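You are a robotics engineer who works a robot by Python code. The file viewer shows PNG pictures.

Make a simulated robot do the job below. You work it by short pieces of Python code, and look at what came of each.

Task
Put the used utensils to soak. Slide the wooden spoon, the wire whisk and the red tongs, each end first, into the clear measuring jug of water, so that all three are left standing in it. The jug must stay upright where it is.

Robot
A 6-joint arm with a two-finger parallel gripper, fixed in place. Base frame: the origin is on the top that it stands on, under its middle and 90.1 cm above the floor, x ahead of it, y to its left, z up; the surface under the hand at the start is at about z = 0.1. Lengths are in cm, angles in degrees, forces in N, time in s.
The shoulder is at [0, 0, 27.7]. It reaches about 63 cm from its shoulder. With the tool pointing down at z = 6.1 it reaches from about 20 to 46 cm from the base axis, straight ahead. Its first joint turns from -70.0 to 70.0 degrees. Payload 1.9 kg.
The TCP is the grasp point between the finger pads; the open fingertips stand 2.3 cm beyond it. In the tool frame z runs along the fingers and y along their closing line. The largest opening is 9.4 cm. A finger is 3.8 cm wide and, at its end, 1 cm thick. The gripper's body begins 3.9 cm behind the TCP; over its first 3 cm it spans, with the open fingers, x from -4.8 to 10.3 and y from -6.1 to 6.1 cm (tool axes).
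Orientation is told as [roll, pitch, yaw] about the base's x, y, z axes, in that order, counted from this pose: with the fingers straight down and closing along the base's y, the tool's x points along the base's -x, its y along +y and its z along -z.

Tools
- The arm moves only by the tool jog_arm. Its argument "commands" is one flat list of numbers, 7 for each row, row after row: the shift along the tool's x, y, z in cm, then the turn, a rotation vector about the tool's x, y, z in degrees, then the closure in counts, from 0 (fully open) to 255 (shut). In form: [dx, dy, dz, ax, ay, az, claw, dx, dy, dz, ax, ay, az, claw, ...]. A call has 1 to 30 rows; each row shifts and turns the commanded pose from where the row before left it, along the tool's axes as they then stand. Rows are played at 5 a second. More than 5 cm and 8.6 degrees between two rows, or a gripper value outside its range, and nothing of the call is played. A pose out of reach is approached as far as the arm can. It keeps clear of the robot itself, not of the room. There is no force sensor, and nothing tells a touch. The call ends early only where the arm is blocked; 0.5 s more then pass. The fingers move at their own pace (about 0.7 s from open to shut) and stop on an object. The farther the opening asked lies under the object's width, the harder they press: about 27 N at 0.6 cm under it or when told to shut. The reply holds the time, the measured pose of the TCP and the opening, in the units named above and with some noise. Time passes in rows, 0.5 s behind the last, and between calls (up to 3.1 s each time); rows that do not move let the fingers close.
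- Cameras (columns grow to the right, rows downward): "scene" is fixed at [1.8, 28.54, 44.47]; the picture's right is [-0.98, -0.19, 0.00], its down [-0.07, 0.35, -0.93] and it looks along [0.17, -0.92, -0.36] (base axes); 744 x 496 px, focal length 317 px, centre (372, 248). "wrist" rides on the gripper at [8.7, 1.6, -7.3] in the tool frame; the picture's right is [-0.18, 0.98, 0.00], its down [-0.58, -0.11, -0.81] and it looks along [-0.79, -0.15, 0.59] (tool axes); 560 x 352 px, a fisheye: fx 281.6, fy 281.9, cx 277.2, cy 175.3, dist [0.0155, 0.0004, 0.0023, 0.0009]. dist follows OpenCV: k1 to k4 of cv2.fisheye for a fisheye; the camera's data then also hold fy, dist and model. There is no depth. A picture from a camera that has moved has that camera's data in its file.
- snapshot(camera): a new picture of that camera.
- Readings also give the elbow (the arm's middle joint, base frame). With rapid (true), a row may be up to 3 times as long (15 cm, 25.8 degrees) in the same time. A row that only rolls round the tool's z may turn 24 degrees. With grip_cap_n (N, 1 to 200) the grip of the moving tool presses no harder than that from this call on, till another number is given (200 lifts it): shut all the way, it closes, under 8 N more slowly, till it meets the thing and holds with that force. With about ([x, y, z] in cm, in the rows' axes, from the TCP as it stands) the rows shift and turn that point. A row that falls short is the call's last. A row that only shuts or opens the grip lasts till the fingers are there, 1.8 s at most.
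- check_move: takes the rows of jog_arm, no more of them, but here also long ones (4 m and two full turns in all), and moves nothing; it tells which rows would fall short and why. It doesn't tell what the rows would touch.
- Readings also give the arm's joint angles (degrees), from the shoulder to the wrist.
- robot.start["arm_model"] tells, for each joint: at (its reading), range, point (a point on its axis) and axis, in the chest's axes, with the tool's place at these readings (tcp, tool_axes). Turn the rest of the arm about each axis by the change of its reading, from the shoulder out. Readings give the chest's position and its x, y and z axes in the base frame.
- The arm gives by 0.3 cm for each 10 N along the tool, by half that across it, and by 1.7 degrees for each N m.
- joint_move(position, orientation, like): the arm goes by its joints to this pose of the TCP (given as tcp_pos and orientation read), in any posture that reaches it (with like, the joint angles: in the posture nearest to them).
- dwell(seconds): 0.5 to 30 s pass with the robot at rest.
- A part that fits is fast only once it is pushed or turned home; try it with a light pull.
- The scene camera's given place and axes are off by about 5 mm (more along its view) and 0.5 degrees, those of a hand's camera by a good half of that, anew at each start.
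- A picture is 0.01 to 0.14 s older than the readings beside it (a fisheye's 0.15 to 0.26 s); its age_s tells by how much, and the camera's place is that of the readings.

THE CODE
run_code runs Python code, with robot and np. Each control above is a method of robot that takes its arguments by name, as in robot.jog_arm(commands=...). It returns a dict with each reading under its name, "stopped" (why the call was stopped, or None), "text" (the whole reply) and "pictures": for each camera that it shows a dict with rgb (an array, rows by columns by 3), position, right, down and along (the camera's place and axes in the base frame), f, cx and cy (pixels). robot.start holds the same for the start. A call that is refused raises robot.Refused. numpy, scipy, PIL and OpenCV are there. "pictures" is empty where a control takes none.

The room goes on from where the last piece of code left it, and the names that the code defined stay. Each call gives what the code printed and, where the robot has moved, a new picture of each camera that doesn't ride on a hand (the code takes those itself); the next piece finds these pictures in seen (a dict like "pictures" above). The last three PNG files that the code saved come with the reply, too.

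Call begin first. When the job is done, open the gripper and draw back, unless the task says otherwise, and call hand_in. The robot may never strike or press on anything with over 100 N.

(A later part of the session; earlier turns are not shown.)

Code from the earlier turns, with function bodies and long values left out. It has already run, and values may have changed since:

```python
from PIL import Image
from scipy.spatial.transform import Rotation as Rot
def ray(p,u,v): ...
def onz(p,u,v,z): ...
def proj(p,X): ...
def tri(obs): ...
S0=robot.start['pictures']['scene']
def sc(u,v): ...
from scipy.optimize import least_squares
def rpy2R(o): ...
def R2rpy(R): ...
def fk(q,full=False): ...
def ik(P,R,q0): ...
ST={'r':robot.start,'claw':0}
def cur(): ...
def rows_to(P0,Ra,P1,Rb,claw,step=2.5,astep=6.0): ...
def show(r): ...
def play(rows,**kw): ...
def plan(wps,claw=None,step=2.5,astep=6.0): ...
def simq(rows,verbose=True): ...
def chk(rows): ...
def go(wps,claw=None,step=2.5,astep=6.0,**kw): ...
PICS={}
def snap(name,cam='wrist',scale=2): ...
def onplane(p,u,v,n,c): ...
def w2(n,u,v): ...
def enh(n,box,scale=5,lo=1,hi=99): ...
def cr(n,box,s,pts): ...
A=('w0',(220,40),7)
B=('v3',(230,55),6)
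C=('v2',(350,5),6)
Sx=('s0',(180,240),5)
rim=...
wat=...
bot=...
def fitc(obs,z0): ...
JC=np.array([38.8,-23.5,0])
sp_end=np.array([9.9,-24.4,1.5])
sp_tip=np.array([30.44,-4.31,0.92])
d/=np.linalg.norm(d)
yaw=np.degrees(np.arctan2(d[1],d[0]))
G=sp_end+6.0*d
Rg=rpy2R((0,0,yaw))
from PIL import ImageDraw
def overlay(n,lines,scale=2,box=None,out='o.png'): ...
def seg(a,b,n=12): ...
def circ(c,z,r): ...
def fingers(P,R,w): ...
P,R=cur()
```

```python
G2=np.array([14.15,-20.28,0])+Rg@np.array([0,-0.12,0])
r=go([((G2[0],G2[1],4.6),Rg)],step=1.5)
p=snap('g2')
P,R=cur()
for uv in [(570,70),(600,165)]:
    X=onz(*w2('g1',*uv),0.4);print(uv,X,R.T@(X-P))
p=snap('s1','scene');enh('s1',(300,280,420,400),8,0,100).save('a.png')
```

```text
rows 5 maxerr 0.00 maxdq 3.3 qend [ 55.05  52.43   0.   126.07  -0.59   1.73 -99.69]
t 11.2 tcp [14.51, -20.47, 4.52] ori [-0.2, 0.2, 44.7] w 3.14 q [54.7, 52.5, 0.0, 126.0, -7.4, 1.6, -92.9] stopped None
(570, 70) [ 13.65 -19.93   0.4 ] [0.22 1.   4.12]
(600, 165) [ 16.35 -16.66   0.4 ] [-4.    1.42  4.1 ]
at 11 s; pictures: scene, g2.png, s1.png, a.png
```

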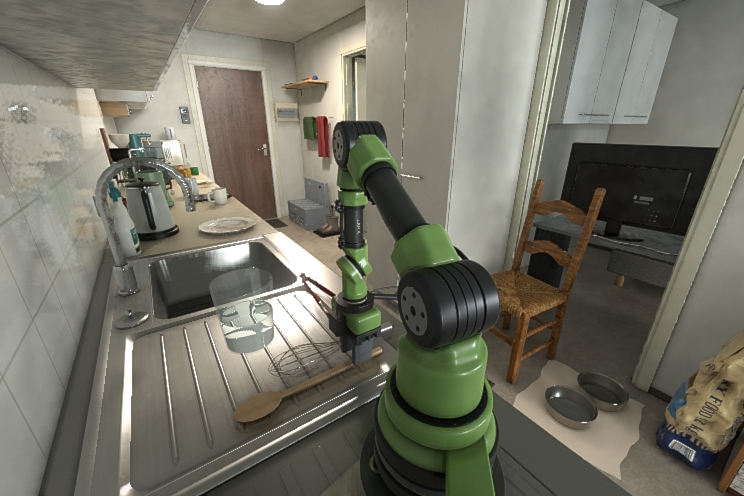

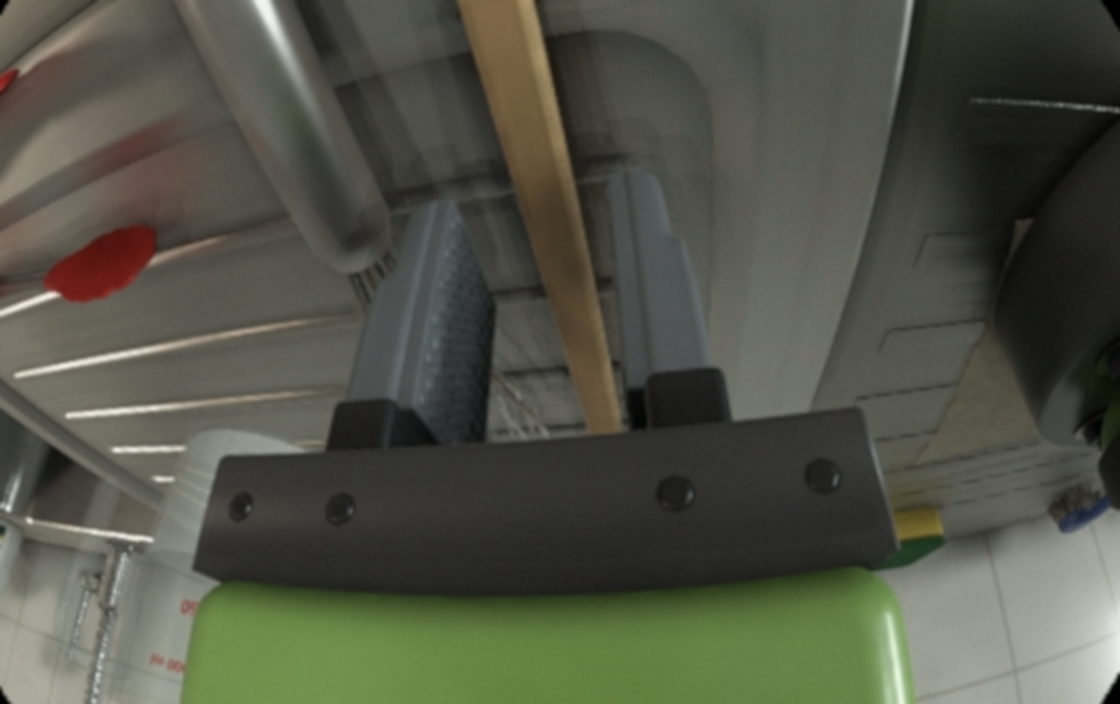

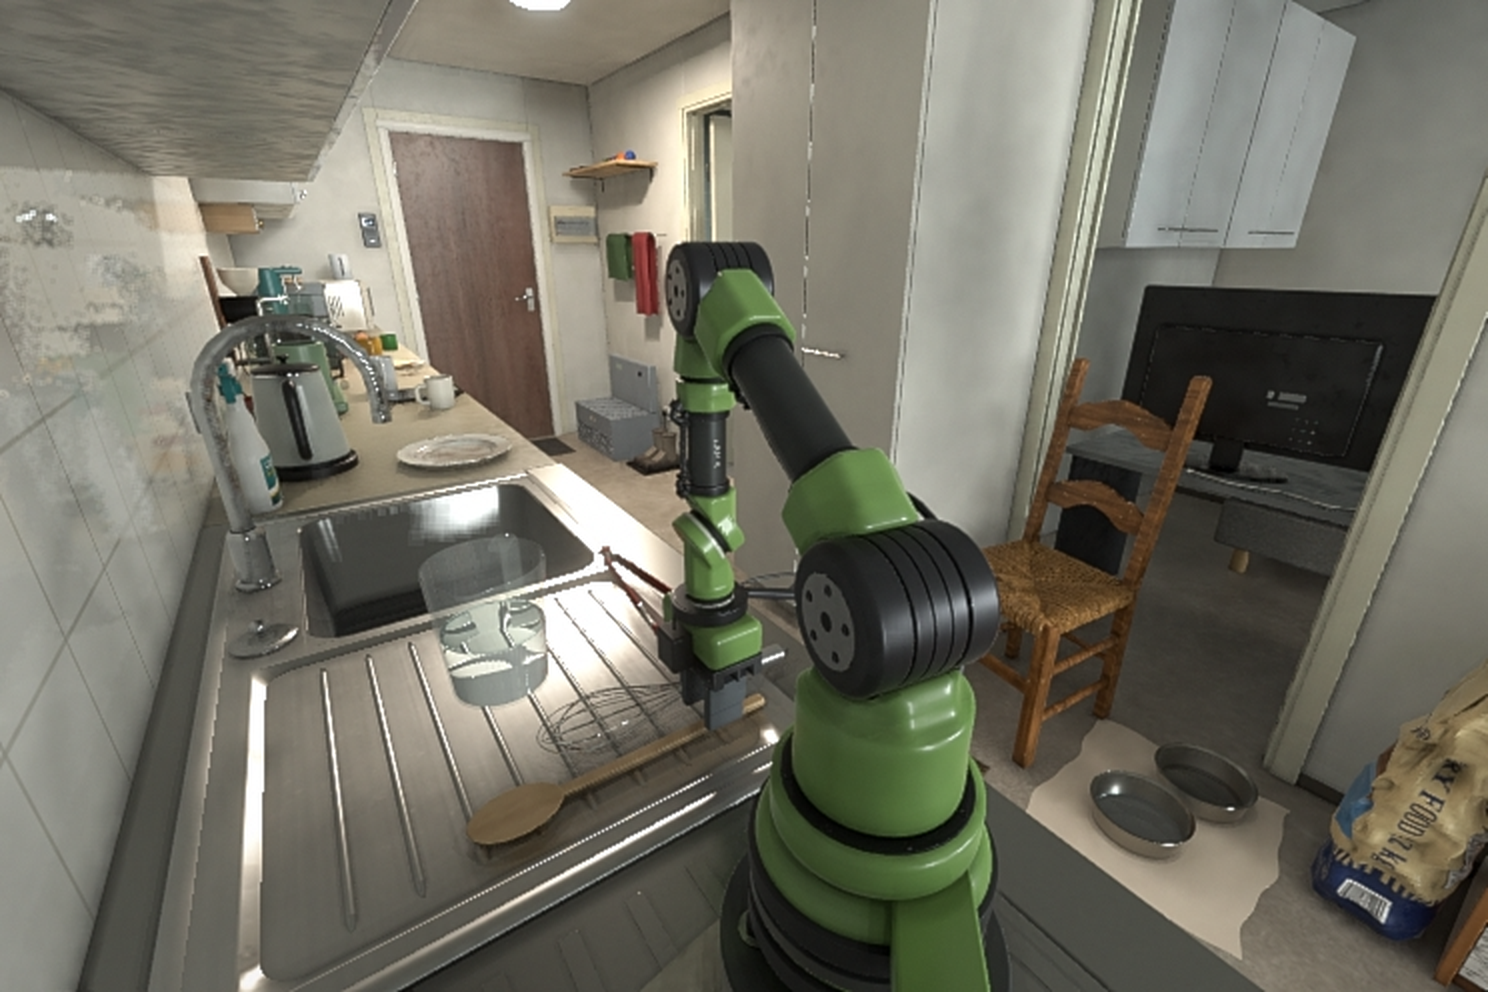

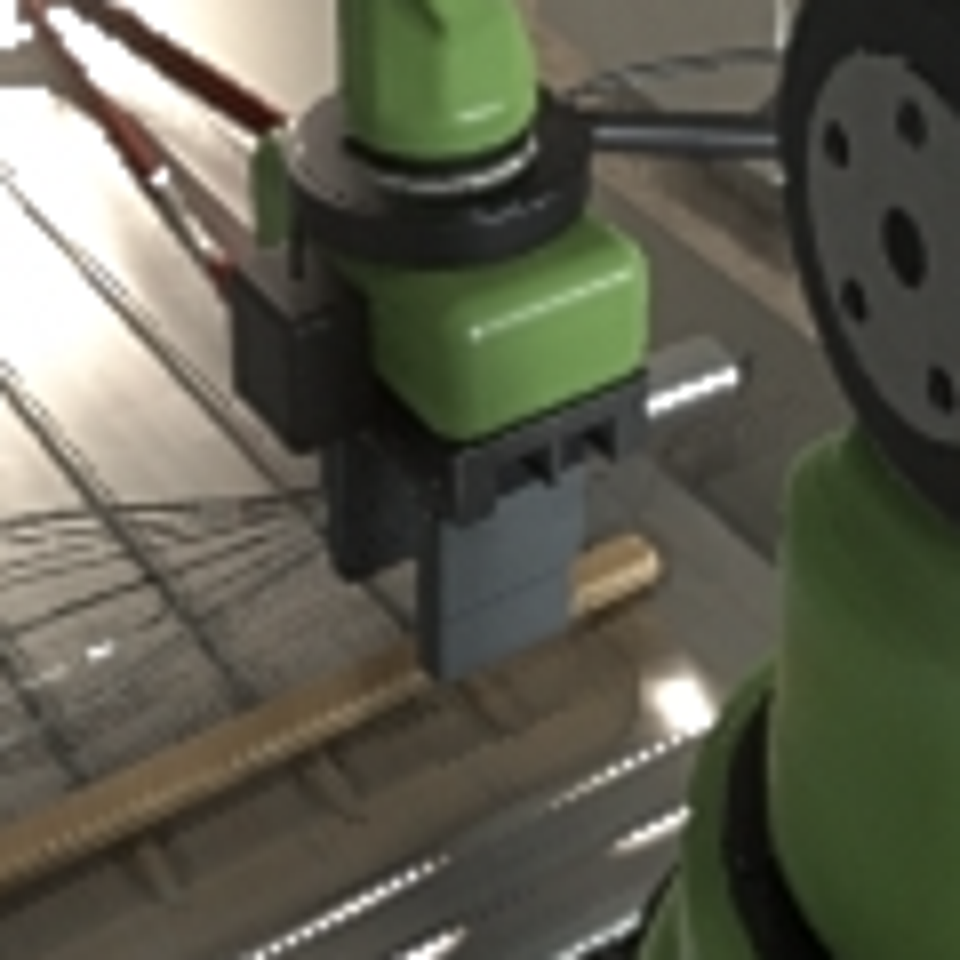

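```python
def edges(n,row,c0,c1,fn):
    a=fn(PICS[n]['rgb'][row,c0:c1].astype(float));m=(np.percentile(a,90)+np.percentile(a,10))/2
    i=np.where(a>m)[0];i0,i1=i[0],i[-1]
    return c0+i0-(a[i0]-m)/(a[i0]-a[i0-1]),c0+i1+(a[i1]-m)/(a[i1]-a[i1+1])
wood=lambda a:(a[:,0]-a[:,2])/(a.sum(1)+30)
P,R=cur()
for z in (0.5,1.0,1.5,2.0):
    out=[]
    for n,row,c0,c1 in [('g1',5,240,290),('g1',40,250,295),('g1',75,255,300),('g2',20,220,290),('g2',80,240,300),('g2',130,255,303)]:
        e=edges(n,row,c0,c1,wood);a=R.T@(onz(PICS[n],e[0],row,z)-P);b=R.T@(onz(PICS[n],e[1],row,z)-P)
        out.append('%.2f/%.2f'%(b[1]-a[1],(a[1]+b[1])/2))
    print(z,out)
print('rib',tri([w2('g1',480,88),w2('g2',440,200)]),tri([w2('g1',612,58),w2('g2',622,160),w2('v1',573,62)]))
print('rib ends',tri([w2('g1',17,248),w2('v2',588,302),w2('v3',392,323),w2('w0',374,177)]),tri([w2('g2',17,375),w2('g1',64,295),w2('v2',646,296),w2('v3',447,332),w2('w0',412,194),w2('v4',408,320)]))
print('whisk neck',tri([w2('g1',403,125),w2('g2',365,262),w2('v1',538,148),(S0,*sc(837,505))]))
print('tip A',tri([w2('g1',233,128),w2('g2',156,238),w2('v2',503,28),w2('v3',363,60),w2('v4',377,98)]))
```

```text
0.5 ['1.71/0.10', '1.63/0.11', '1.61/0.09', '1.65/-0.13', '1.63/-0.14', '1.59/-0.11']
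1.0 ['1.66/0.15', '1.59/0.16', '1.56/0.14', '1.58/-0.06', '1.56/-0.06', '1.52/-0.03']
1.5 ['1.61/0.20', '1.54/0.21', '1.52/0.19', '1.51/0.02', '1.49/0.01', '1.45/0.05']
2.0 ['1.56/0.26', '1.50/0.26', '1.47/0.25', '1.43/0.10', '1.42/0.09', '1.38/0.12']
rib (array([ 15.36, -22.71,   1.65]), [0.34, 0.34]) (array([ 12.64, -19.11,   0.11]), [0.2, 0.43, 0.24])
rib ends (array([ 38.19, -44.47,  -0.89]), [0.19, 0.41, 0.18, 0.04]) (array([ 41.3 , -41.07,  -0.66]), [0.29, 0.32, 0.49, 0.34, 0.16, 0.21])
whisk neck (array([ 16.88, -23.98,   3.01]), [0.17, 0.1, 0.3, 0.14])
tip A (array([ 21.46, -30.1 ,   1.07]), [0.1, 0.05, 0.15, 0.23, 0.16])
at 11 s; pictures: none, as the robot has not moved
```

```python
def grip(c,**kw):
    ST['claw']=c;return play([[0,0,0,0,0,0,c]],**kw)
P,R=cur()
r=go([((P[0]-0.05,P[1]+0.05,2.95),R)],step=0.8)
r=grip(255)
Pg_sp,Rg_sp=cur()
p=snap('g3')
r=go([((Pg_sp[0],Pg_sp[1],9),Rg_sp)],step=1.2)
p=snap('g4')
```

```text
rows 2 maxerr 0.00 maxdq 43.4 qend [  54.59   56.4     0.    124.34   10.1    -1.15 -108.81]
t 12.1 tcp [14.13, -20.33, 3.15] ori [-0.1, 0.0, 44.6] w 3.14 q [55.0, 56.1, 0.0, 124.9, -5.5, -1.4, -93.6] stopped None
t 12.7 tcp [14.12, -20.32, 3.14] ori [-0.1, 0.0, 44.7] w 1.29 q [55.0, 56.2, 0.0, 125.0, -5.5, -1.5, -93.5] stopped None
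rows 5 maxerr 0.00 maxdq 7.9 qend [  55.22   41.83    0.    128.68   -2.64   10.85 -102.71]
t 14.2 tcp [14.24, -20.33, 8.76] ori [-0.2, 0.2, 44.8] w 1.29 q [54.8, 42.3, 0.0, 128.8, -3.6, 10.1, -101.0] stopped None
at 14 s; pictures: scene, g3.png, g4.png
```

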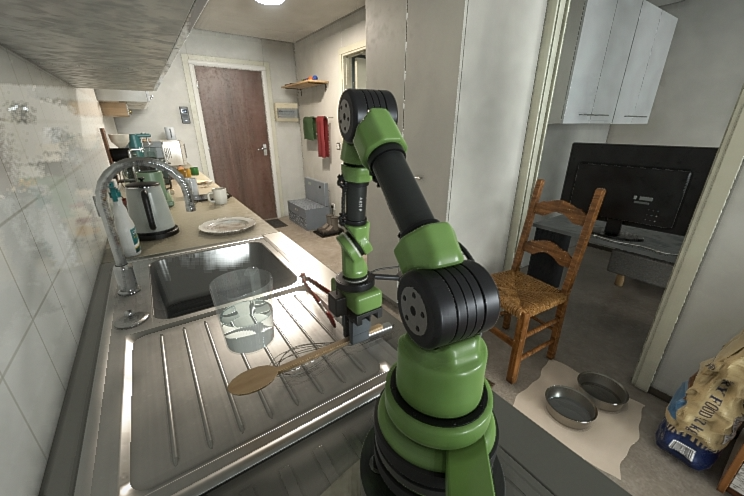

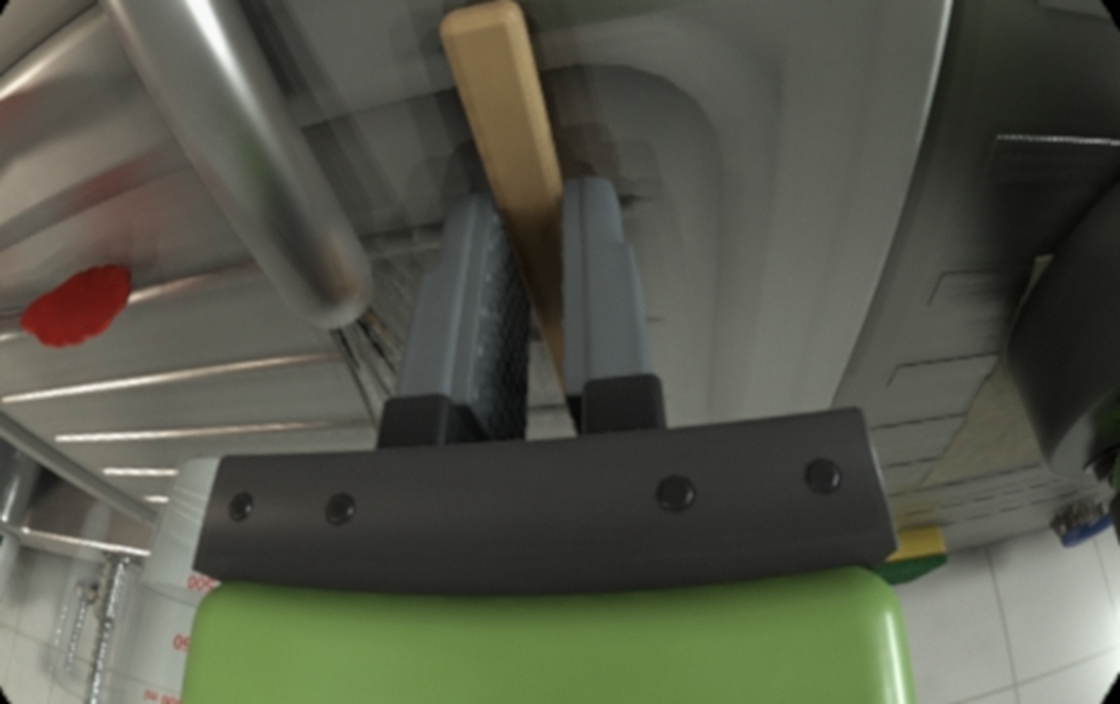

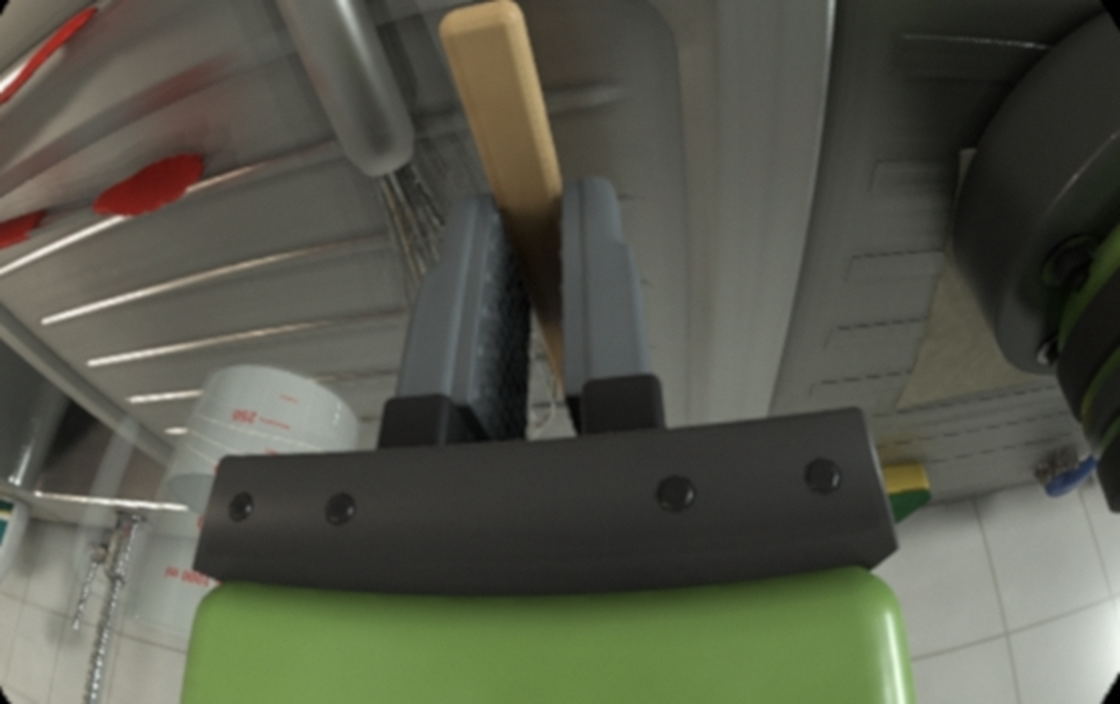

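```python
sp_tipT=Rg_sp.T@(sp_tip-Pg_sp);sp_endT=Rg_sp.T@(sp_end-Pg_sp);print(sp_tipT,sp_endT)
def U(yaw): return np.array([np.cos(np.radians(yaw)),np.sin(np.radians(yaw)),0])
def V(yaw): return U(yaw+90)
def tippose(tip,R,tT): return (np.array(tip,float)-R@tT,R)
P,R=cur()
for yw in (-50,-31,-15,0):
    Rv=rpy2R((0,-88,yw));Rl=rpy2R((0,-80,yw))
    wps=[((17,-20,24),R),((21,-17,34),rpy2R((0,0,yw))),tippose(JC+[0,0,19],Rv,sp_tipT),tippose(JC+2.7*U(yw)+[0,0,1],Rl,sp_tipT)]
    rows=plan(wps);print(yw);o=simq(rows)
    for x in o[::4]: print('   ',x[0],'%.2f'%x[1],x[3]+x[4]@sp_tipT)
```

```text
[-22.86  -0.1    2.22] [5.87 0.07 1.64]
-50
rows 47 maxerr 9.56 maxdq 54.4 qend [  18.1   118.      0.     54.   -164.     67.77  156.33]
    [  54.08   37.48    0.    128.23   -4.79   16.24 -102.28] 0.00 [30.92 -4.25  8.64]
    [  50.99   20.92    0.    121.42  -11.59   43.51 -106.84] 0.00 [32.5  -4.06 17.35]
    [ 48.16  13.95   0.   112.77 -17.02  62.15 -97.74] 0.00 [36.74 -7.28 22.97]
    [ 45.48  11.77   0.   108.07 -19.7   70.61 -74.13] 0.00 [ 41.08 -15.3   25.5 ]
    [ 42.85  10.35   0.   102.58 -22.62  79.24 -50.84] 0.00 [ 41.61 -23.93  28.02]
    [ 40.27   9.69   0.    96.27 -25.86  88.1  -27.92] 0.00 [ 38.42 -31.57  30.53]
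    [ 35.95   9.41   0.   106.7  -20.17  63.09  -1.41] 0.00 [ 37.51 -35.08  31.48]
    [ 29.36  20.86   0.   127.37 -80.59  12.41  92.04] 0.00 [ 39.88 -34.4   30.56]
    [  21.72   49.62    0.    128.28 -164.     57.62  161.85] 0.72 [ 40.52 -31.66  28.37]
    [  14.1    82.28    0.    101.26 -164.     87.43  154.91] 2.45 [ 39.84 -27.36  24.03]
    [  14.06  118.      0.     47.52 -164.     89.53  143.59] 2.02 [ 39.05 -23.8   16.46]
    [  16.61  118.      0.     52.82 -164.     75.45  152.66] 6.17 [ 40.05 -24.98   6.19]
-31
rows 44 maxerr 11.55 maxdq 81.8 qend [  38.4   118.      0.     47.65  143.67   52.46 -172.  ]
    [  54.08   37.48    0.    128.23   -4.79   16.24 -102.28] 0.00 [30.92 -4.25  8.64]
    [  50.99   20.92    0.    121.42  -11.59   43.51 -106.84] 0.00 [32.5  -4.06 17.35]
    [ 47.86  13.66   0.   112.27 -17.31  63.11 -97.93] 0.00 [36.81 -7.13 23.26]
    [ 44.57  11.19   0.   106.27 -20.67  73.56 -74.81] 0.00 [ 41.39 -14.82  26.37]
    [ 41.36   9.88   0.    99.05 -24.43  84.3  -52.18] 0.00 [ 42.28 -23.13  29.46]
    [ 38.72   9.1    0.   100.03 -21.16  77.62 -29.91] 0.00 [ 41.54 -29.2   31.63]
    [ 37.36  15.67   0.   124.25   6.8   16.87 -20.65] 0.00 [ 43.9  -29.61  30.87]
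    [  39.88   38.4     0.    128.13  147.63   34.05 -172.  ] 2.99 [ 43.88 -28.58  29.09]
    [  41.24   66.01    0.    106.84  138.29   55.17 -172.  ] 8.41 [ 41.94 -26.4   25.35]
    [  42.17  118.      0.     35.51  131.05   69.25 -172.  ] 9.59 [ 38.8 -23.5  19. ]
    [  40.04  118.      0.     43.81  138.31   59.91 -172.  ] 9.04 [ 40.13 -24.3    8.77]
-15
rows 41 maxerr 10.78 maxdq 47.2 qend [  44.46  118.      0.     45.8   122.23   55.12 -172.  ]
    [  54.08   37.48    0.    128.23   -4.79   16.24 -102.28] 0.00 [30.92 -4.25  8.64]
    [  50.99   20.92    0.    121.42  -11.59   43.51 -106.84] 0.00 [32.5  -4.06 17.35]
    [ 47.36  13.22   0.   111.45 -17.78  64.66 -97.64] 0.00 [37.06 -7.09 23.72]
    [ 43.12  10.46   0.   103.17 -22.29  78.34 -74.16] 0.00 [ 42.   -14.75  27.76]
    [ 39.01   9.66   0.    92.77 -27.66  92.66 -51.65] 0.00 [ 43.06 -23.01  31.78]
    [ 41.79  13.42   0.   117.6    8.33  36.61 -49.9 ] 0.00 [ 45.9  -24.15  31.12]
    [  44.22   34.08    0.    130.31  128.69   33.06 -172.  ] 0.11 [ 45.97 -24.56  29.68]
    [  48.16   61.14    0.    108.66  115.08   53.83 -172.  ] 5.81 [ 43.72 -24.34  26.51]
    [  49.52  118.      0.     33.37  106.44   77.65 -172.  ] 7.68 [ 39.9  -23.7   20.86]
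    [  46.95  118.      0.     40.31  114.46   67.49 -172.  ] 6.57 [ 39.93 -23.8   11.34]
    [  44.46  118.      0.     45.8   122.23   55.12 -172.  ] 10.78 [ 41.41 -24.2    1.  ]
0
rows 39 maxerr 10.65 maxdq 32.4 qend [  48.95  118.      0.     43.68  104.2    58.79 -172.  ]
    [  54.08   37.48    0.    128.23   -4.79   16.24 -102.28] 0.00 [30.92 -4.25  8.64]
    [  50.99   20.92    0.    121.42  -11.59   43.51 -106.84] 0.00 [32.5  -4.06 17.35]
    [ 46.83  12.77   0.   110.53 -18.3   66.34 -98.42] 0.00 [37.09 -6.69 24.23]
    [ 41.56   9.93   0.    99.53 -24.17  83.6  -76.83] 0.00 [ 42.44 -13.41  29.27]
    [ 41.99  10.86   0.   104.74 -10.01  66.81 -64.29] 0.00 [ 45.63 -17.85  31.48]
    [  47.61   23.81    0.    121.67   54.96   29.47 -110.66] 0.00 [ 46.95 -19.36  30.56]
    [  51.74   49.99    0.    116.5    99.58   49.43 -172.  ] 1.84 [ 45.59 -20.86  28.37]
    [  53.95   82.91    0.     80.69   89.04   70.4  -172.  ] 5.54 [ 42.18 -22.37  24.03]
    [  52.22  118.      0.     33.78   93.54   79.96 -172.  ] 3.59 [ 39.19 -23.5   16.46]
    [  50.27  118.      0.     41.07  100.36   65.67 -172.  ] 7.60 [ 40.74 -23.5    6.19]
at 14 s; pictures: none, as the robot has not moved
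```

```python
def Rapp(yaw,lean=0,side=0):
    # tool z along U(yaw), tool x up; lean: top toward far side; side: top toward left
    return Rot.from_rotvec(-np.radians(side)*U(yaw)).as_matrix()@rpy2R((0,90-lean,yaw+180))
print(Rapp(-31,10,10))
rng=np.random.default_rng(0)
def allik(P,R,n=14):
    sols=[]
    for i in range(n):
        q0=np.array([30,30,0,90,rng.uniform(-160,160),rng.uniform(-120,120),rng.uniform(-170,170)])
        q,e=ik(P,R,q0)
        if e<0.05 and not any(np.abs(q-s).max()<2 for s in sols): sols.append(q)
    return sols
for yw in (-75,-60,-45,-31,-15,0,15):
    print(yw)
    for tip,ln in [(JC+[0,0,18],0),(JC+[0,0,9],5),(JC+2.7*U(yw)+[0,0,1],10)]:
        print('   ',allik(*tippose(tip,Rapp(yw,ln),sp_tipT)))
```

```text
[[ 0.24 -0.51  0.83]
 [ 0.06 -0.84 -0.53]
 [ 0.97  0.17 -0.17]]
-75
    [array([  8.84,  30.95,   0.  ,  88.  , 101.46, -82.07, 144.69]), array([   8.82,   30.94,    0.  ,   88.04, -125.62,   82.1 ,  -82.33])]
    [array([  11.91,   40.94,    0.  ,   92.44, -128.07,   79.45,  -67.23]), array([ 11.92,  40.95,   0.  ,  92.4 ,  97.07, -79.43, 157.86])]
    [array([ 18.59,  54.93,   0.  ,  84.14,  89.86, -71.5 , 161.1 ]), array([  18.58,   54.92,    0.  ,   84.19, -129.78,   71.53,  -58.46])]
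-60
    [array([  13.75,   22.66,    0.  ,  102.5 , -136.6 ,   65.15,  -63.43]), array([ 13.76,  22.67,   0.  , 102.45,  78.87, -65.12, 151.96])]
    [array([  16.46,   34.95,    0.  ,  105.23, -144.72,   68.15,  -50.  ]), array([ 16.46,  34.96,   0.  , 105.18,  72.69, -68.12, 167.32])]
    [array([  21.94,   51.25,    0.  ,   93.47, -148.35,   63.09,  -43.21]), array([ 21.94,  51.26,   0.  ,  93.42,  65.82, -63.06, 170.86])]
-45
    [array([  21.89,   17.27,    0.  ,  111.27, -159.1 ,   51.27,  -39.71]), array([ 21.88,  17.28,   0.  , 111.22,  47.93, -51.23, 167.22])]
    []
    []
-31
    [array([  31.53,   15.59,    0.  ,  113.86,   11.13,  -45.89, -167.41])]
    [array([  31.49,   30.16,    0.  ,  115.37,   15.19,  -59.07, -163.82]), array([ 31.52,  30.16,   0.  , 115.4 , 163.49,  59.1 , -15.45])]
    [array([  31.42,   48.55,    0.  ,  100.54,   14.76,  -57.34, -164.42]), array([ 31.48,  48.55,   0.  , 100.58, 164.  ,  57.41, -14.95])]
-15
    [array([  42.34,   18.06,    0.  ,  110.  ,  -25.91,  -53.2 , -135.56]), array([ 42.38,  18.06,   0.  , 110.  , 125.91,  53.22,  16.36])]
    [array([ 40.54,  31.81,   0.  , 111.9 , 130.73,  61.99,   1.92]), array([  40.5 ,   31.81,    0.  ,  111.9 ,  -15.78,  -61.98, -144.66])]
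    [array([ 36.99,  49.47,   0.  ,  98.1 , 135.64,  59.01,  -0.72]), array([  36.96,   49.47,    0.  ,   98.09,  -12.71,  -59.  , -149.13])]
0
    [array([  49.87,   24.07,    0.  ,  100.11,  -46.07,  -67.82, -113.03]), array([ 49.9 ,  24.07,   0.  , 100.08,  96.72,  67.84,  29.83])]
    [array([  47.06,   35.97,    0.  ,  103.05,  -38.83,  -69.66, -126.87]), array([ 47.09,  35.97,   0.  , 103.03, 102.74,  69.67,  14.79])]
    [array([ 41.33,  51.91,   0.  ,  91.75, 109.77,  64.07,  11.28]), array([  41.31,   51.91,    0.  ,   91.76,  -35.43,  -64.07, -134.  ])]
15
    [array([54.21, 32.86,  0.  , 84.49, 75.27, 85.02, 36.41]), array([ 54.19,  32.86,   0.  ,  84.53, -55.45, -85.  , -94.38])]
    [array([51.13, 42.41,  0.  , 89.27, 79.19, 81.65, 23.67]), array([  51.11,   42.4 ,    0.  ,   89.3 ,  -54.04,  -81.64, -109.64])]
    [array([  44.37,   55.93,    0.  ,   81.69,  -52.95,  -73.23, -118.64]), array([44.39, 55.93,  0.  , 81.65, 86.23, 73.24, 20.62])]
at 14 s; pictures: none, as the robot has not moved
```

```python
YW=-12
def jpath(qs,claw=None,step=2.5,astep=5):
    claw=ST['claw'] if claw is None else claw
    P,R=cur();Pm,Rm=fk(qs[0]);dP=P-Pm;rows=[];poses=[]
    for a,b in zip(qs[:-1],qs[1:]):
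        a=np.array(a,float);b=np.array(b,float);Pl,Rl=P,R
        ts=np.linspace(0,1,201)[1:]
        for t in ts:
            P1,R1=fk(a+(b-a)*t)
            if np.linalg.norm(P1-P)>step or np.degrees(Rot.from_matrix(R.T@R1).magnitude())>astep or t==1:
                rows+=rows_to(P,R,P1,R1,claw,4.5,8);P,R=P1,R1;poses.append((a+(b-a)*t,P,R))
    return rows,poses
q0=np.array(ST['r']['joint angles'])
Pt,Rt=tippose(JC-6*U(YW)+[0,0,20],Rapp(YW,0),sp_tipT)
qs=allik(Pt,Rt);print(Pt,qs)
qt=[q for q in qs if q[5]<0][0]
rows,poses=jpath([q0,qt])
for q,P,R in poses: print(q,P,'tip',P+R@sp_tipT,'cam',P+R@np.array([10,1.6,-7.3]))
chk(rows)
```

```text
[ 30.74 -21.88  42.86] [array([ 51.98,   7.21,   0.  , 119.27, 108.99,  60.78,  24.64]), array([  51.94,    7.2 ,    0.  ,  119.28,  -38.26,  -60.76, -122.71])]
[  54.69   40.9     0.    128.42   -4.99    7.27 -101.87] [ 15.01 -21.37   9.48] tip [30.33 -4.47  6.74] cam [  6.9  -27.31  16.87]
[  54.57   39.49    0.    128.04   -6.37    4.43 -102.74] [ 15.86 -22.47  10.27] tip [30.15 -4.79  6.96] cam [  7.87 -28.46  17.76]
[  54.46   38.09    0.    127.66   -7.76    1.6  -103.61] [ 16.73 -23.51  11.16] tip [29.97 -5.16  7.17] cam [  8.87 -29.53  18.76]
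[  54.34   36.68    0.    127.28   -9.15   -1.24 -104.47] [ 17.63 -24.48  12.15] tip [29.79 -5.59  7.36] cam [  9.89 -30.51  19.87]
[  54.23   35.28    0.    126.9   -10.53   -4.07 -105.34] [ 18.53 -25.37  13.22] tip [29.62 -6.08  7.54] cam [ 10.94 -31.39  21.1 ]
[  54.11   33.88    0.    126.52  -11.92   -6.91 -106.21] [ 19.45 -26.18  14.39] tip [29.47 -6.62  7.72] cam [ 11.99 -32.15  22.43]
[  54.     32.47    0.    126.13  -13.31   -9.74 -107.08] [ 20.37 -26.91  15.63] tip [29.34 -7.22  7.91] cam [ 13.04 -32.79  23.85]
[  53.88   31.07    0.    125.75  -14.69  -12.57 -107.95] [ 21.28 -27.53  16.95] tip [29.24 -7.88  8.12] cam [ 14.08 -33.3   25.36]
[  53.77   29.67    0.    125.37  -16.08  -15.41 -108.82] [ 22.18 -28.06  18.33] tip [29.16 -8.59  8.34] cam [ 15.1  -33.68  26.94]
[  53.65   28.26    0.    124.99  -17.47  -18.24 -109.68] [ 23.06 -28.48  19.78] tip [29.12 -9.35  8.6 ] cam [ 16.09 -33.93  28.59]
[  53.54   26.86    0.    124.61  -18.85  -21.08 -110.55] [ 23.92 -28.79  21.28] tip [ 29.11 -10.15   8.89] cam [ 17.05 -34.03  30.29]
[  53.43   25.45    0.    124.23  -20.24  -23.91 -111.42] [ 24.75 -28.99  22.83] tip [ 29.14 -11.     9.23] cam [ 17.96 -34.    32.03]
[  53.31   24.05    0.    123.85  -21.63  -26.75 -112.29] [ 25.54 -29.08  24.41] tip [ 29.2  -11.89   9.62] cam [ 18.82 -33.82  33.8 ]
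[  53.2    22.65    0.    123.47  -23.01  -29.58 -113.16] [ 26.3  -29.05  26.02] tip [ 29.31 -12.8   10.07] cam [ 19.63 -33.49  35.59]
[  53.08   21.24    0.    123.09  -24.4   -32.42 -114.03] [ 27.   -28.91  27.65] tip [ 29.46 -13.73  10.58] cam [ 20.36 -33.03  37.38]
[  52.97   19.84    0.    122.71  -25.78  -35.25 -114.89] [ 27.66 -28.66  29.28] tip [ 29.66 -14.68  11.17] cam [ 21.03 -32.43  39.17]
[  52.85   18.43    0.    122.33  -27.17  -38.08 -115.76] [ 28.26 -28.3   30.92] tip [ 29.89 -15.64  11.82] cam [ 21.62 -31.69  40.93]
[  52.74   17.03    0.    121.95  -28.56  -40.92 -116.63] [ 28.8  -27.83  32.54] tip [ 30.16 -16.58  12.56] cam [ 22.13 -30.83  42.66]
[  52.62   15.63    0.    121.57  -29.94  -43.75 -117.5 ] [ 29.28 -27.25  34.14] tip [ 30.47 -17.52  13.38] cam [ 22.56 -29.85  44.34]
[  52.51   14.22    0.    121.19  -31.33  -46.59 -118.37] [ 29.7  -26.58  35.72] tip [ 30.81 -18.43  14.27] cam [ 22.9  -28.76  45.96]
[  52.39   12.82    0.    120.8   -32.72  -49.42 -119.24] [ 30.04 -25.81  37.26] tip [ 31.19 -19.3   15.26] cam [ 23.15 -27.56  47.51]
[  52.28   11.42    0.    120.42  -34.1   -52.26 -120.11] [ 30.32 -24.95  38.75] tip [ 31.59 -20.13  16.32] cam [ 23.31 -26.27  48.99]
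[  52.17   10.01    0.    120.04  -35.49  -55.09 -120.97] [ 30.53 -24.    40.18] tip [ 32.02 -20.9   17.47] cam [ 23.39 -24.89  50.38]
[  52.05    8.61    0.    119.66  -36.88  -57.92 -121.84] [ 30.67 -22.98  41.56] tip [ 32.47 -21.62  18.7 ] cam [ 23.37 -23.44  51.67]
[  51.94    7.2     0.    119.28  -38.26  -60.76 -122.71] [ 30.74 -21.88  42.86] tip [ 32.93 -22.25  20.  ] cam [ 23.27 -21.93  52.86]
every row is in reach
at 14 s; pictures: scene
```

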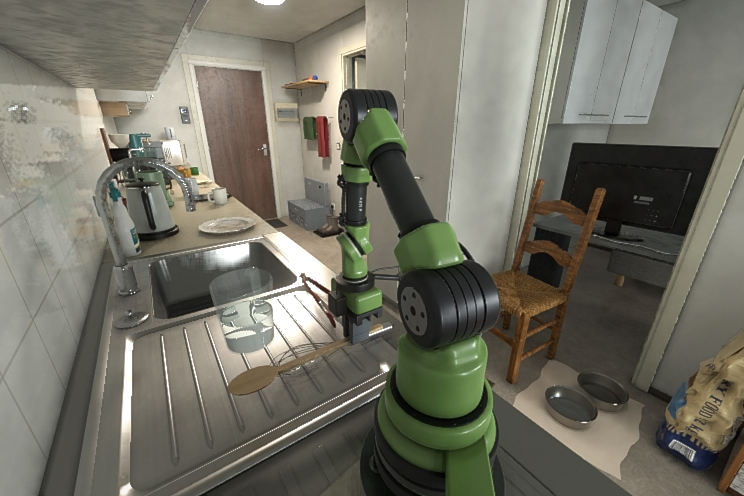

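```python
q1=np.array([54,16,0,122,-10,-10,-106.])
rows,poses=jpath([q0,q1,qt],step=2.2,astep=4.5)
for q,P,R in poses[::2]: print(q,P,'tip',P+R@sp_tipT,'cam',P+R@np.array([10,1.6,-7.3]))
print(len(rows));chk(rows)
```

```text
[  54.73   40.06    0.    128.22   -4.14    8.39 -101.42] [ 15.08 -21.44   9.86] tip [30.95 -5.06  7.21] cam [  6.74 -27.13  17.22]
[  54.6    35.59    0.    127.07   -5.23    4.97 -102.28] [ 16.78 -23.75  12.35] tip [31.8  -6.75  8.76] cam [  8.23 -29.04  19.75]
[  54.46   31.12    0.    125.91   -6.32    1.56 -103.12] [ 18.38 -25.8   15.27] tip [32.61 -8.41 10.49] cam [  9.61 -30.67  22.7 ]
[  54.32   26.65    0.    124.75   -7.41   -1.86 -103.97] [ 19.85 -27.53  18.57] tip [ 33.36 -10.01  12.41] cam [ 10.85 -31.96  26.01]
[  54.19   22.18    0.    123.6    -8.5    -5.28 -104.83] [ 21.14 -28.91  22.22] tip [ 34.05 -11.55  14.51] cam [ 11.91 -32.86  29.65]
[  54.05   17.71    0.    122.44   -9.58   -8.69 -105.67] [ 22.22 -29.88  26.16] tip [ 34.67 -13.    16.81] cam [ 12.76 -33.33  33.54]
[  53.9    15.56    0.    121.86  -11.41  -12.54 -106.84] [ 23.07 -30.3   28.57] tip [ 34.53 -13.72  17.54] cam [ 13.69 -33.56  36.13]
[  53.69   14.68    0.    121.59  -14.24  -17.61 -108.51] [ 24.09 -30.41  30.27] tip [ 33.86 -14.26  17.19] cam [ 15.06 -33.64  38.27]
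[  53.48   13.8     0.    121.32  -17.07  -22.69 -110.18] [ 25.11 -30.27  31.99] tip [ 33.27 -14.97  16.94] cam [ 16.43 -33.37  40.41]
[  53.28   12.92    0.    121.05  -19.89  -27.77 -111.85] [ 26.12 -29.88  33.7 ] tip [ 32.79 -15.82  16.81] cam [ 17.76 -32.75  42.52]
[  53.07   12.04    0.    120.78  -22.72  -32.84 -113.52] [ 27.09 -29.24  35.38] tip [ 32.42 -16.78  16.84] cam [ 19.01 -31.8   44.55]
[  52.87   11.16    0.    120.5   -25.54  -37.92 -115.19] [ 28.   -28.36  37.  ] tip [ 32.19 -17.82  17.02] cam [ 20.16 -30.54  46.46]
[  52.65   10.24    0.    120.22  -28.51  -43.25 -116.95] [ 28.86 -27.18  38.6 ] tip [ 32.1  -18.94  17.4 ] cam [ 21.21 -28.91  48.32]
[  52.42    9.27    0.    119.92  -31.62  -48.83 -118.78] [ 29.63 -25.71  40.14] tip [ 32.18 -20.1   18.01] cam [ 22.12 -26.92  50.04]
[  52.19    8.3     0.    119.62  -34.73  -54.41 -120.62] [ 30.25 -24.02  41.52] tip [ 32.44 -21.19  18.83] cam [ 22.8  -24.68  51.52]
[  51.97    7.34    0.    119.32  -37.84  -60.   -122.46] [ 30.69 -22.15  42.71] tip [ 32.86 -22.14  19.85] cam [ 23.23 -22.27  52.72]
32
every row is in reach
at 14 s; pictures: scene
```

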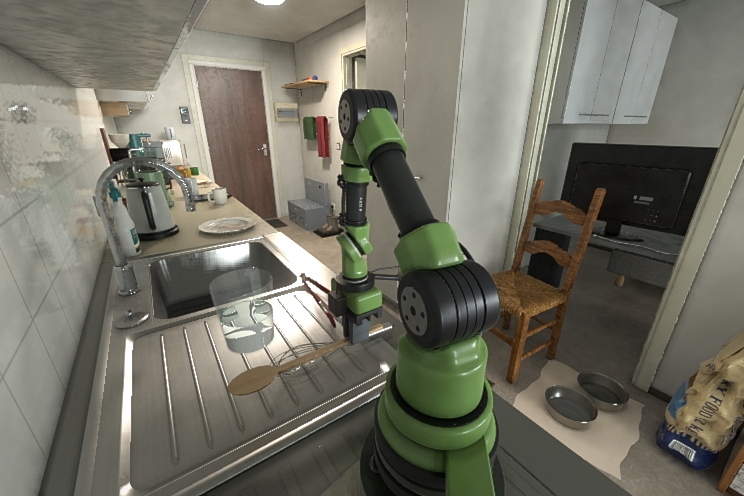

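```python
q1=np.array([54,10,0,120,-10,-10,-106.])
rows,poses=jpath([q0,q1,qt],step=2.2,astep=4.5)
T=np.array([P+R@sp_tipT for q,P,R in poses]);print(T[::3])
n1=[i for i,x in enumerate(poses) if np.abs(x[0]-q1).max()<1e-6][0]+1
r=play(rows[:n1])
if abs(r['joint angles'][5]-q1[5])<5:
    rows,poses=jpath([np.array(r['joint angles']),qt],step=2.2,astep=4.5);r=play(rows)
p=snap('h1')
```

```text
[[ 31.05  -5.17   7.3 ]
 [ 32.58  -7.98  10.08]
 [ 33.94 -10.59  13.37]
 [ 35.08 -12.93  17.17]
 [ 35.96 -14.91  21.48]
 [ 35.2  -15.49  21.1 ]
 [ 34.07 -16.42  20.02]
 [ 33.2  -17.67  19.31]
 [ 32.65 -19.1   19.01]
 [ 32.49 -20.55  19.15]
 [ 32.73 -21.83  19.69]]
t 17.6 tcp [22.87, -30.68, 32.83] ori [-54.7, 24.9, 54.5] w 1.29 q [54.1, 10.0, 0.0, 119.7, -9.5, -9.5, -106.5] stopped None
t 22.0 tcp [30.68, -21.8, 42.9] ori [-81.6, 89.8, 86.6] w 1.29 q [51.9, 7.3, 0.0, 119.3, -38.4, -61.0, -122.5] stopped None
at 22 s; pictures: scene, h1.png
```

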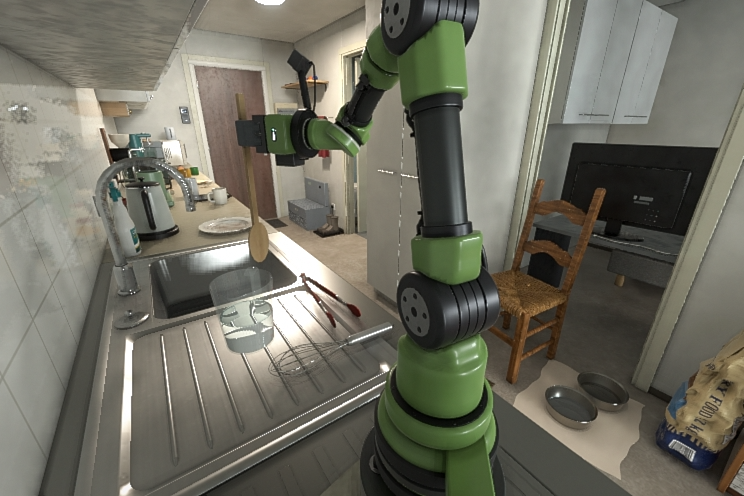

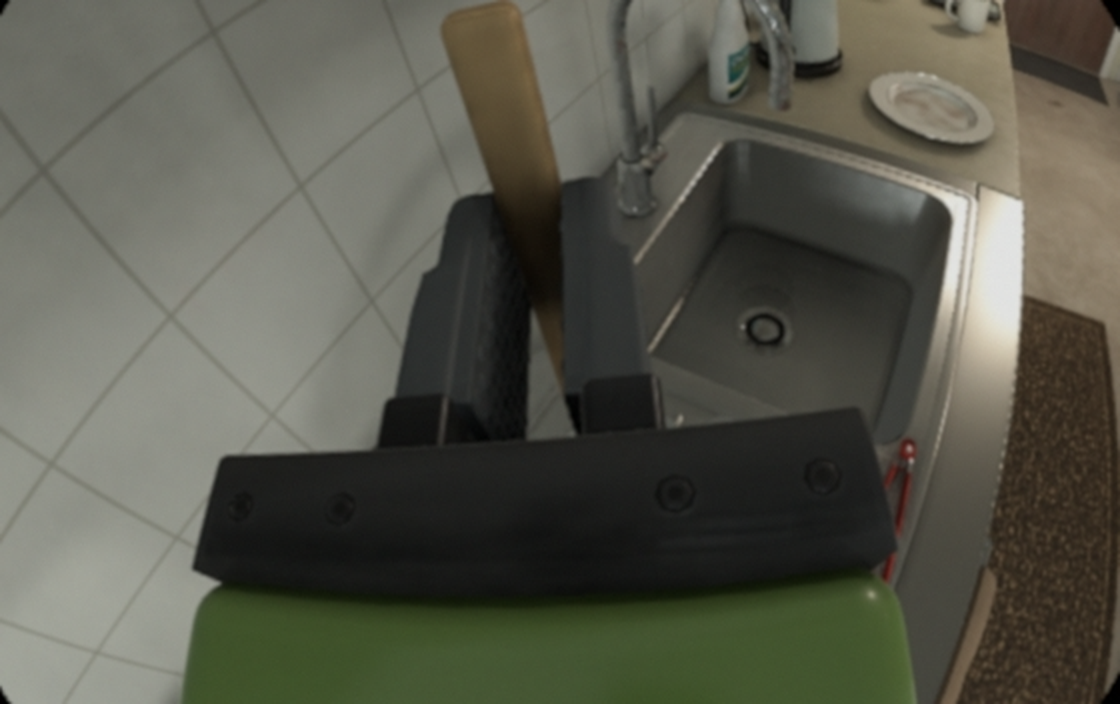

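```python
u=U(YW);v=V(YW)
r=go([tippose(JC+0.8*u+[0,0,17.5],Rapp(YW,6),sp_tipT)],step=1.5)
def scv(name,extra=[],box=(180,180,340,370),scale=5):
    p=robot.snapshot(camera='scene')['pictures']['scene'];PICS[name]=p
    overlay(name,extra,scale,box,name+'.png')
P,R=cur()
scv('s2',[(np.array([P+R@sp_tipT]),'red'),(np.array([P+R@sp_endT]),'red'),(circ(JC,14.9,6),'yellow'),(circ(JC,0.7,5.1),'yellow')],box=(170,110,340,370),scale=4)
```

```text
rows 7 maxerr 0.00 maxdq 3.7 qend [  40.87   23.24    0.     97.3   -42.7   -42.47 -124.74]
t 23.8 tcp [39.81, -23.76, 40.39] ori [2.8, 84.4, 171.1] w 1.29 q [40.9, 23.4, 0.0, 97.6, -42.1, -43.2, -125.4] stopped None
at 24 s; pictures: scene, s2.png
```

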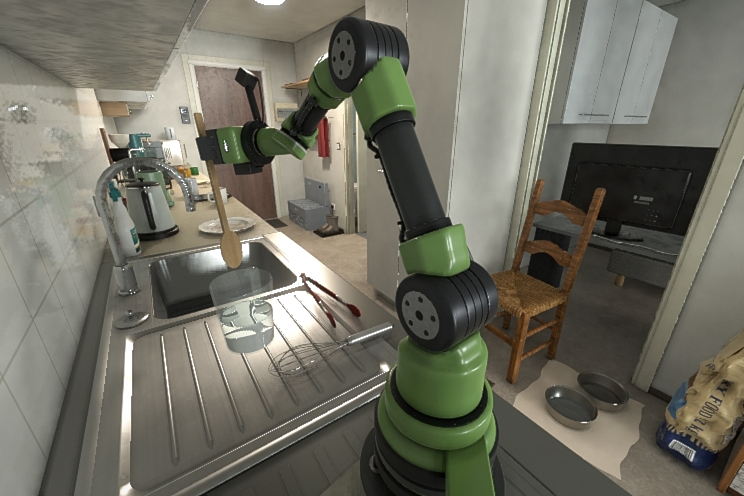

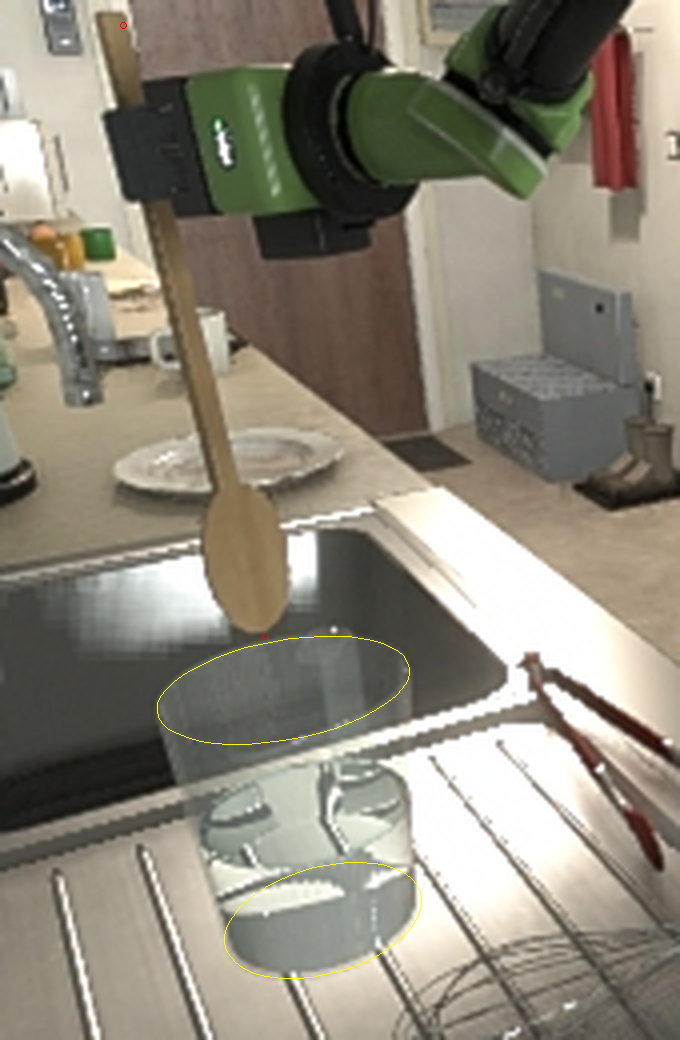

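```python
r=go([tippose(JC+1.2*u+[0,0,11],Rapp(YW,8),sp_tipT),tippose(JC+2.0*u+[0,0,3.5],Rapp(YW,9),sp_tipT)],step=1.0)
P,R=cur();print(P+R@sp_tipT)
scv('s3',[(np.array([P+R@sp_tipT]),'red'),(np.array([P+R@sp_endT]),'red')],box=(170,170,320,370),scale=5)
p=snap('h2')
```

```text
rows 15 maxerr 0.00 maxdq 2.1 qend [  38.78   44.58    0.    100.86  -18.91  -59.66 -144.81]
t 27.4 tcp [41.79, -24.31, 26.5] ori [1.4, 80.8, 169.3] w 1.29 q [38.9, 44.3, 0.0, 101.5, -18.7, -59.7, -145.3] stopped None
[ 40.36 -24.     3.58]
at 27 s; pictures: scene, s3.png, h2.png
```

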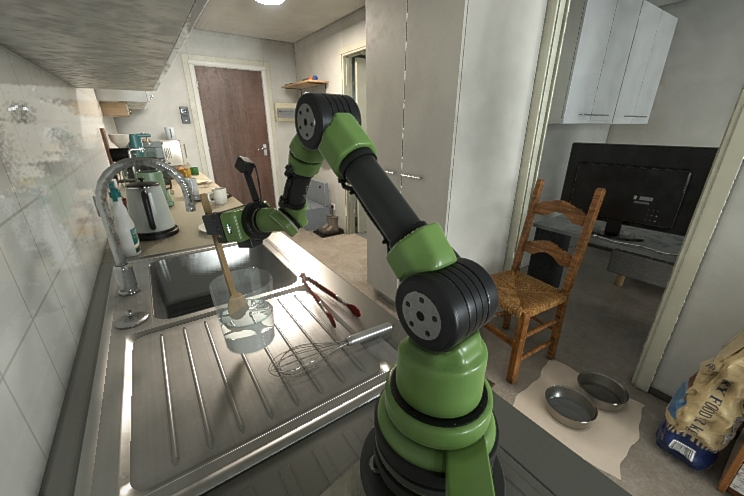

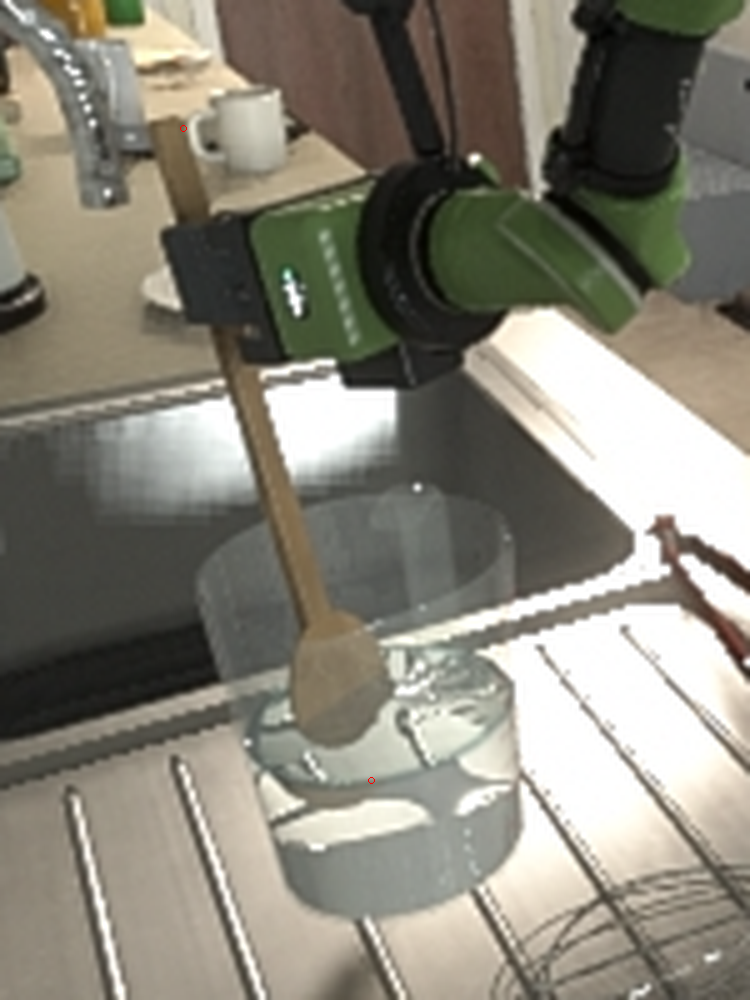

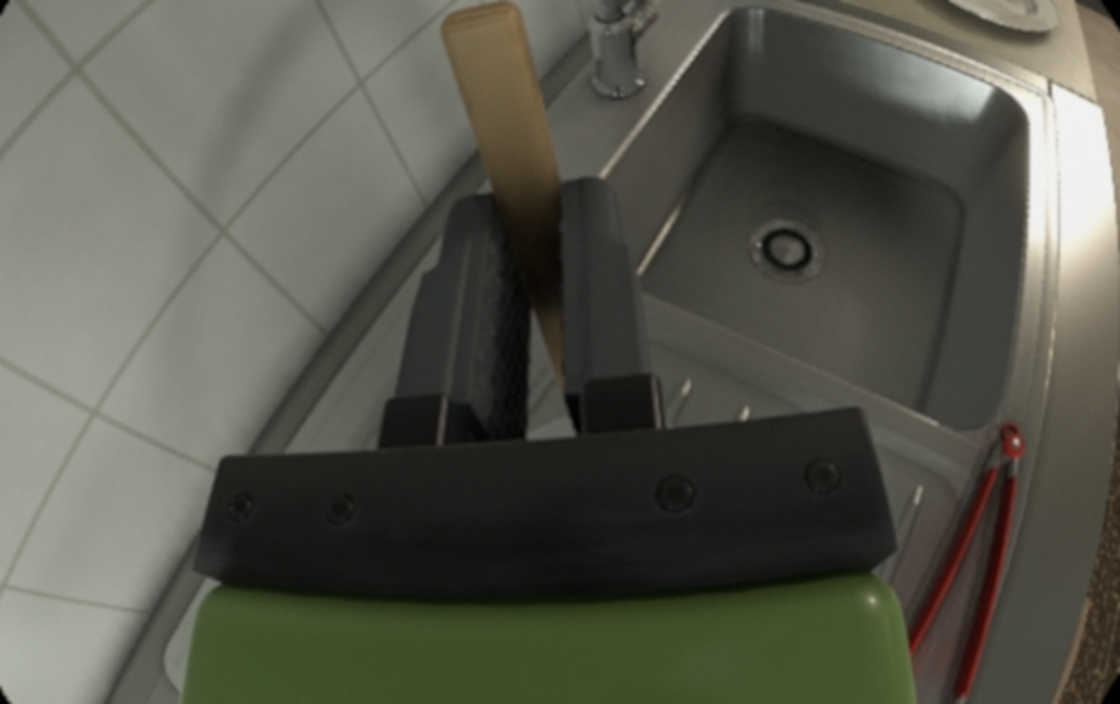

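```python
r=go([tippose(JC+2.5*u+[0,0,1.2],Rapp(YW,10.5),sp_tipT)],step=0.5,astep=0.5)
P,R=cur();print(P+R@sp_tipT)
p=snap('h3')
scv('s4',[(np.array([P+R@sp_tipT]),'red'),(np.array([P+R@sp_endT]),'red')],box=(170,170,320,370),scale=5)
r=grip(205);r=robot.dwell(seconds=1.0);ST['r']=r
p=snap('h4')
```

```text
rows 6 maxerr 0.00 maxdq 0.9 qend [  37.9    49.31    0.     97.07  -18.36  -58.55 -145.97]
t 29.2 tcp [43.22, -24.47, 23.97] ori [-1.3, 78.9, 166.6] w 1.29 q [37.8, 49.3, 0.0, 96.9, -18.6, -57.7, -145.9] stopped None
[ 41.09 -23.81   1.11]
t 30.0 tcp [43.38, -24.49, 23.99] ori [-1.5, 79.2, 166.5] w 1.79 q [37.6, 49.5, 0.0, 96.8, -18.2, -58.0, -145.9] stopped None
at 31 s; pictures: scene, h3.png, s4.png, h4.png
```

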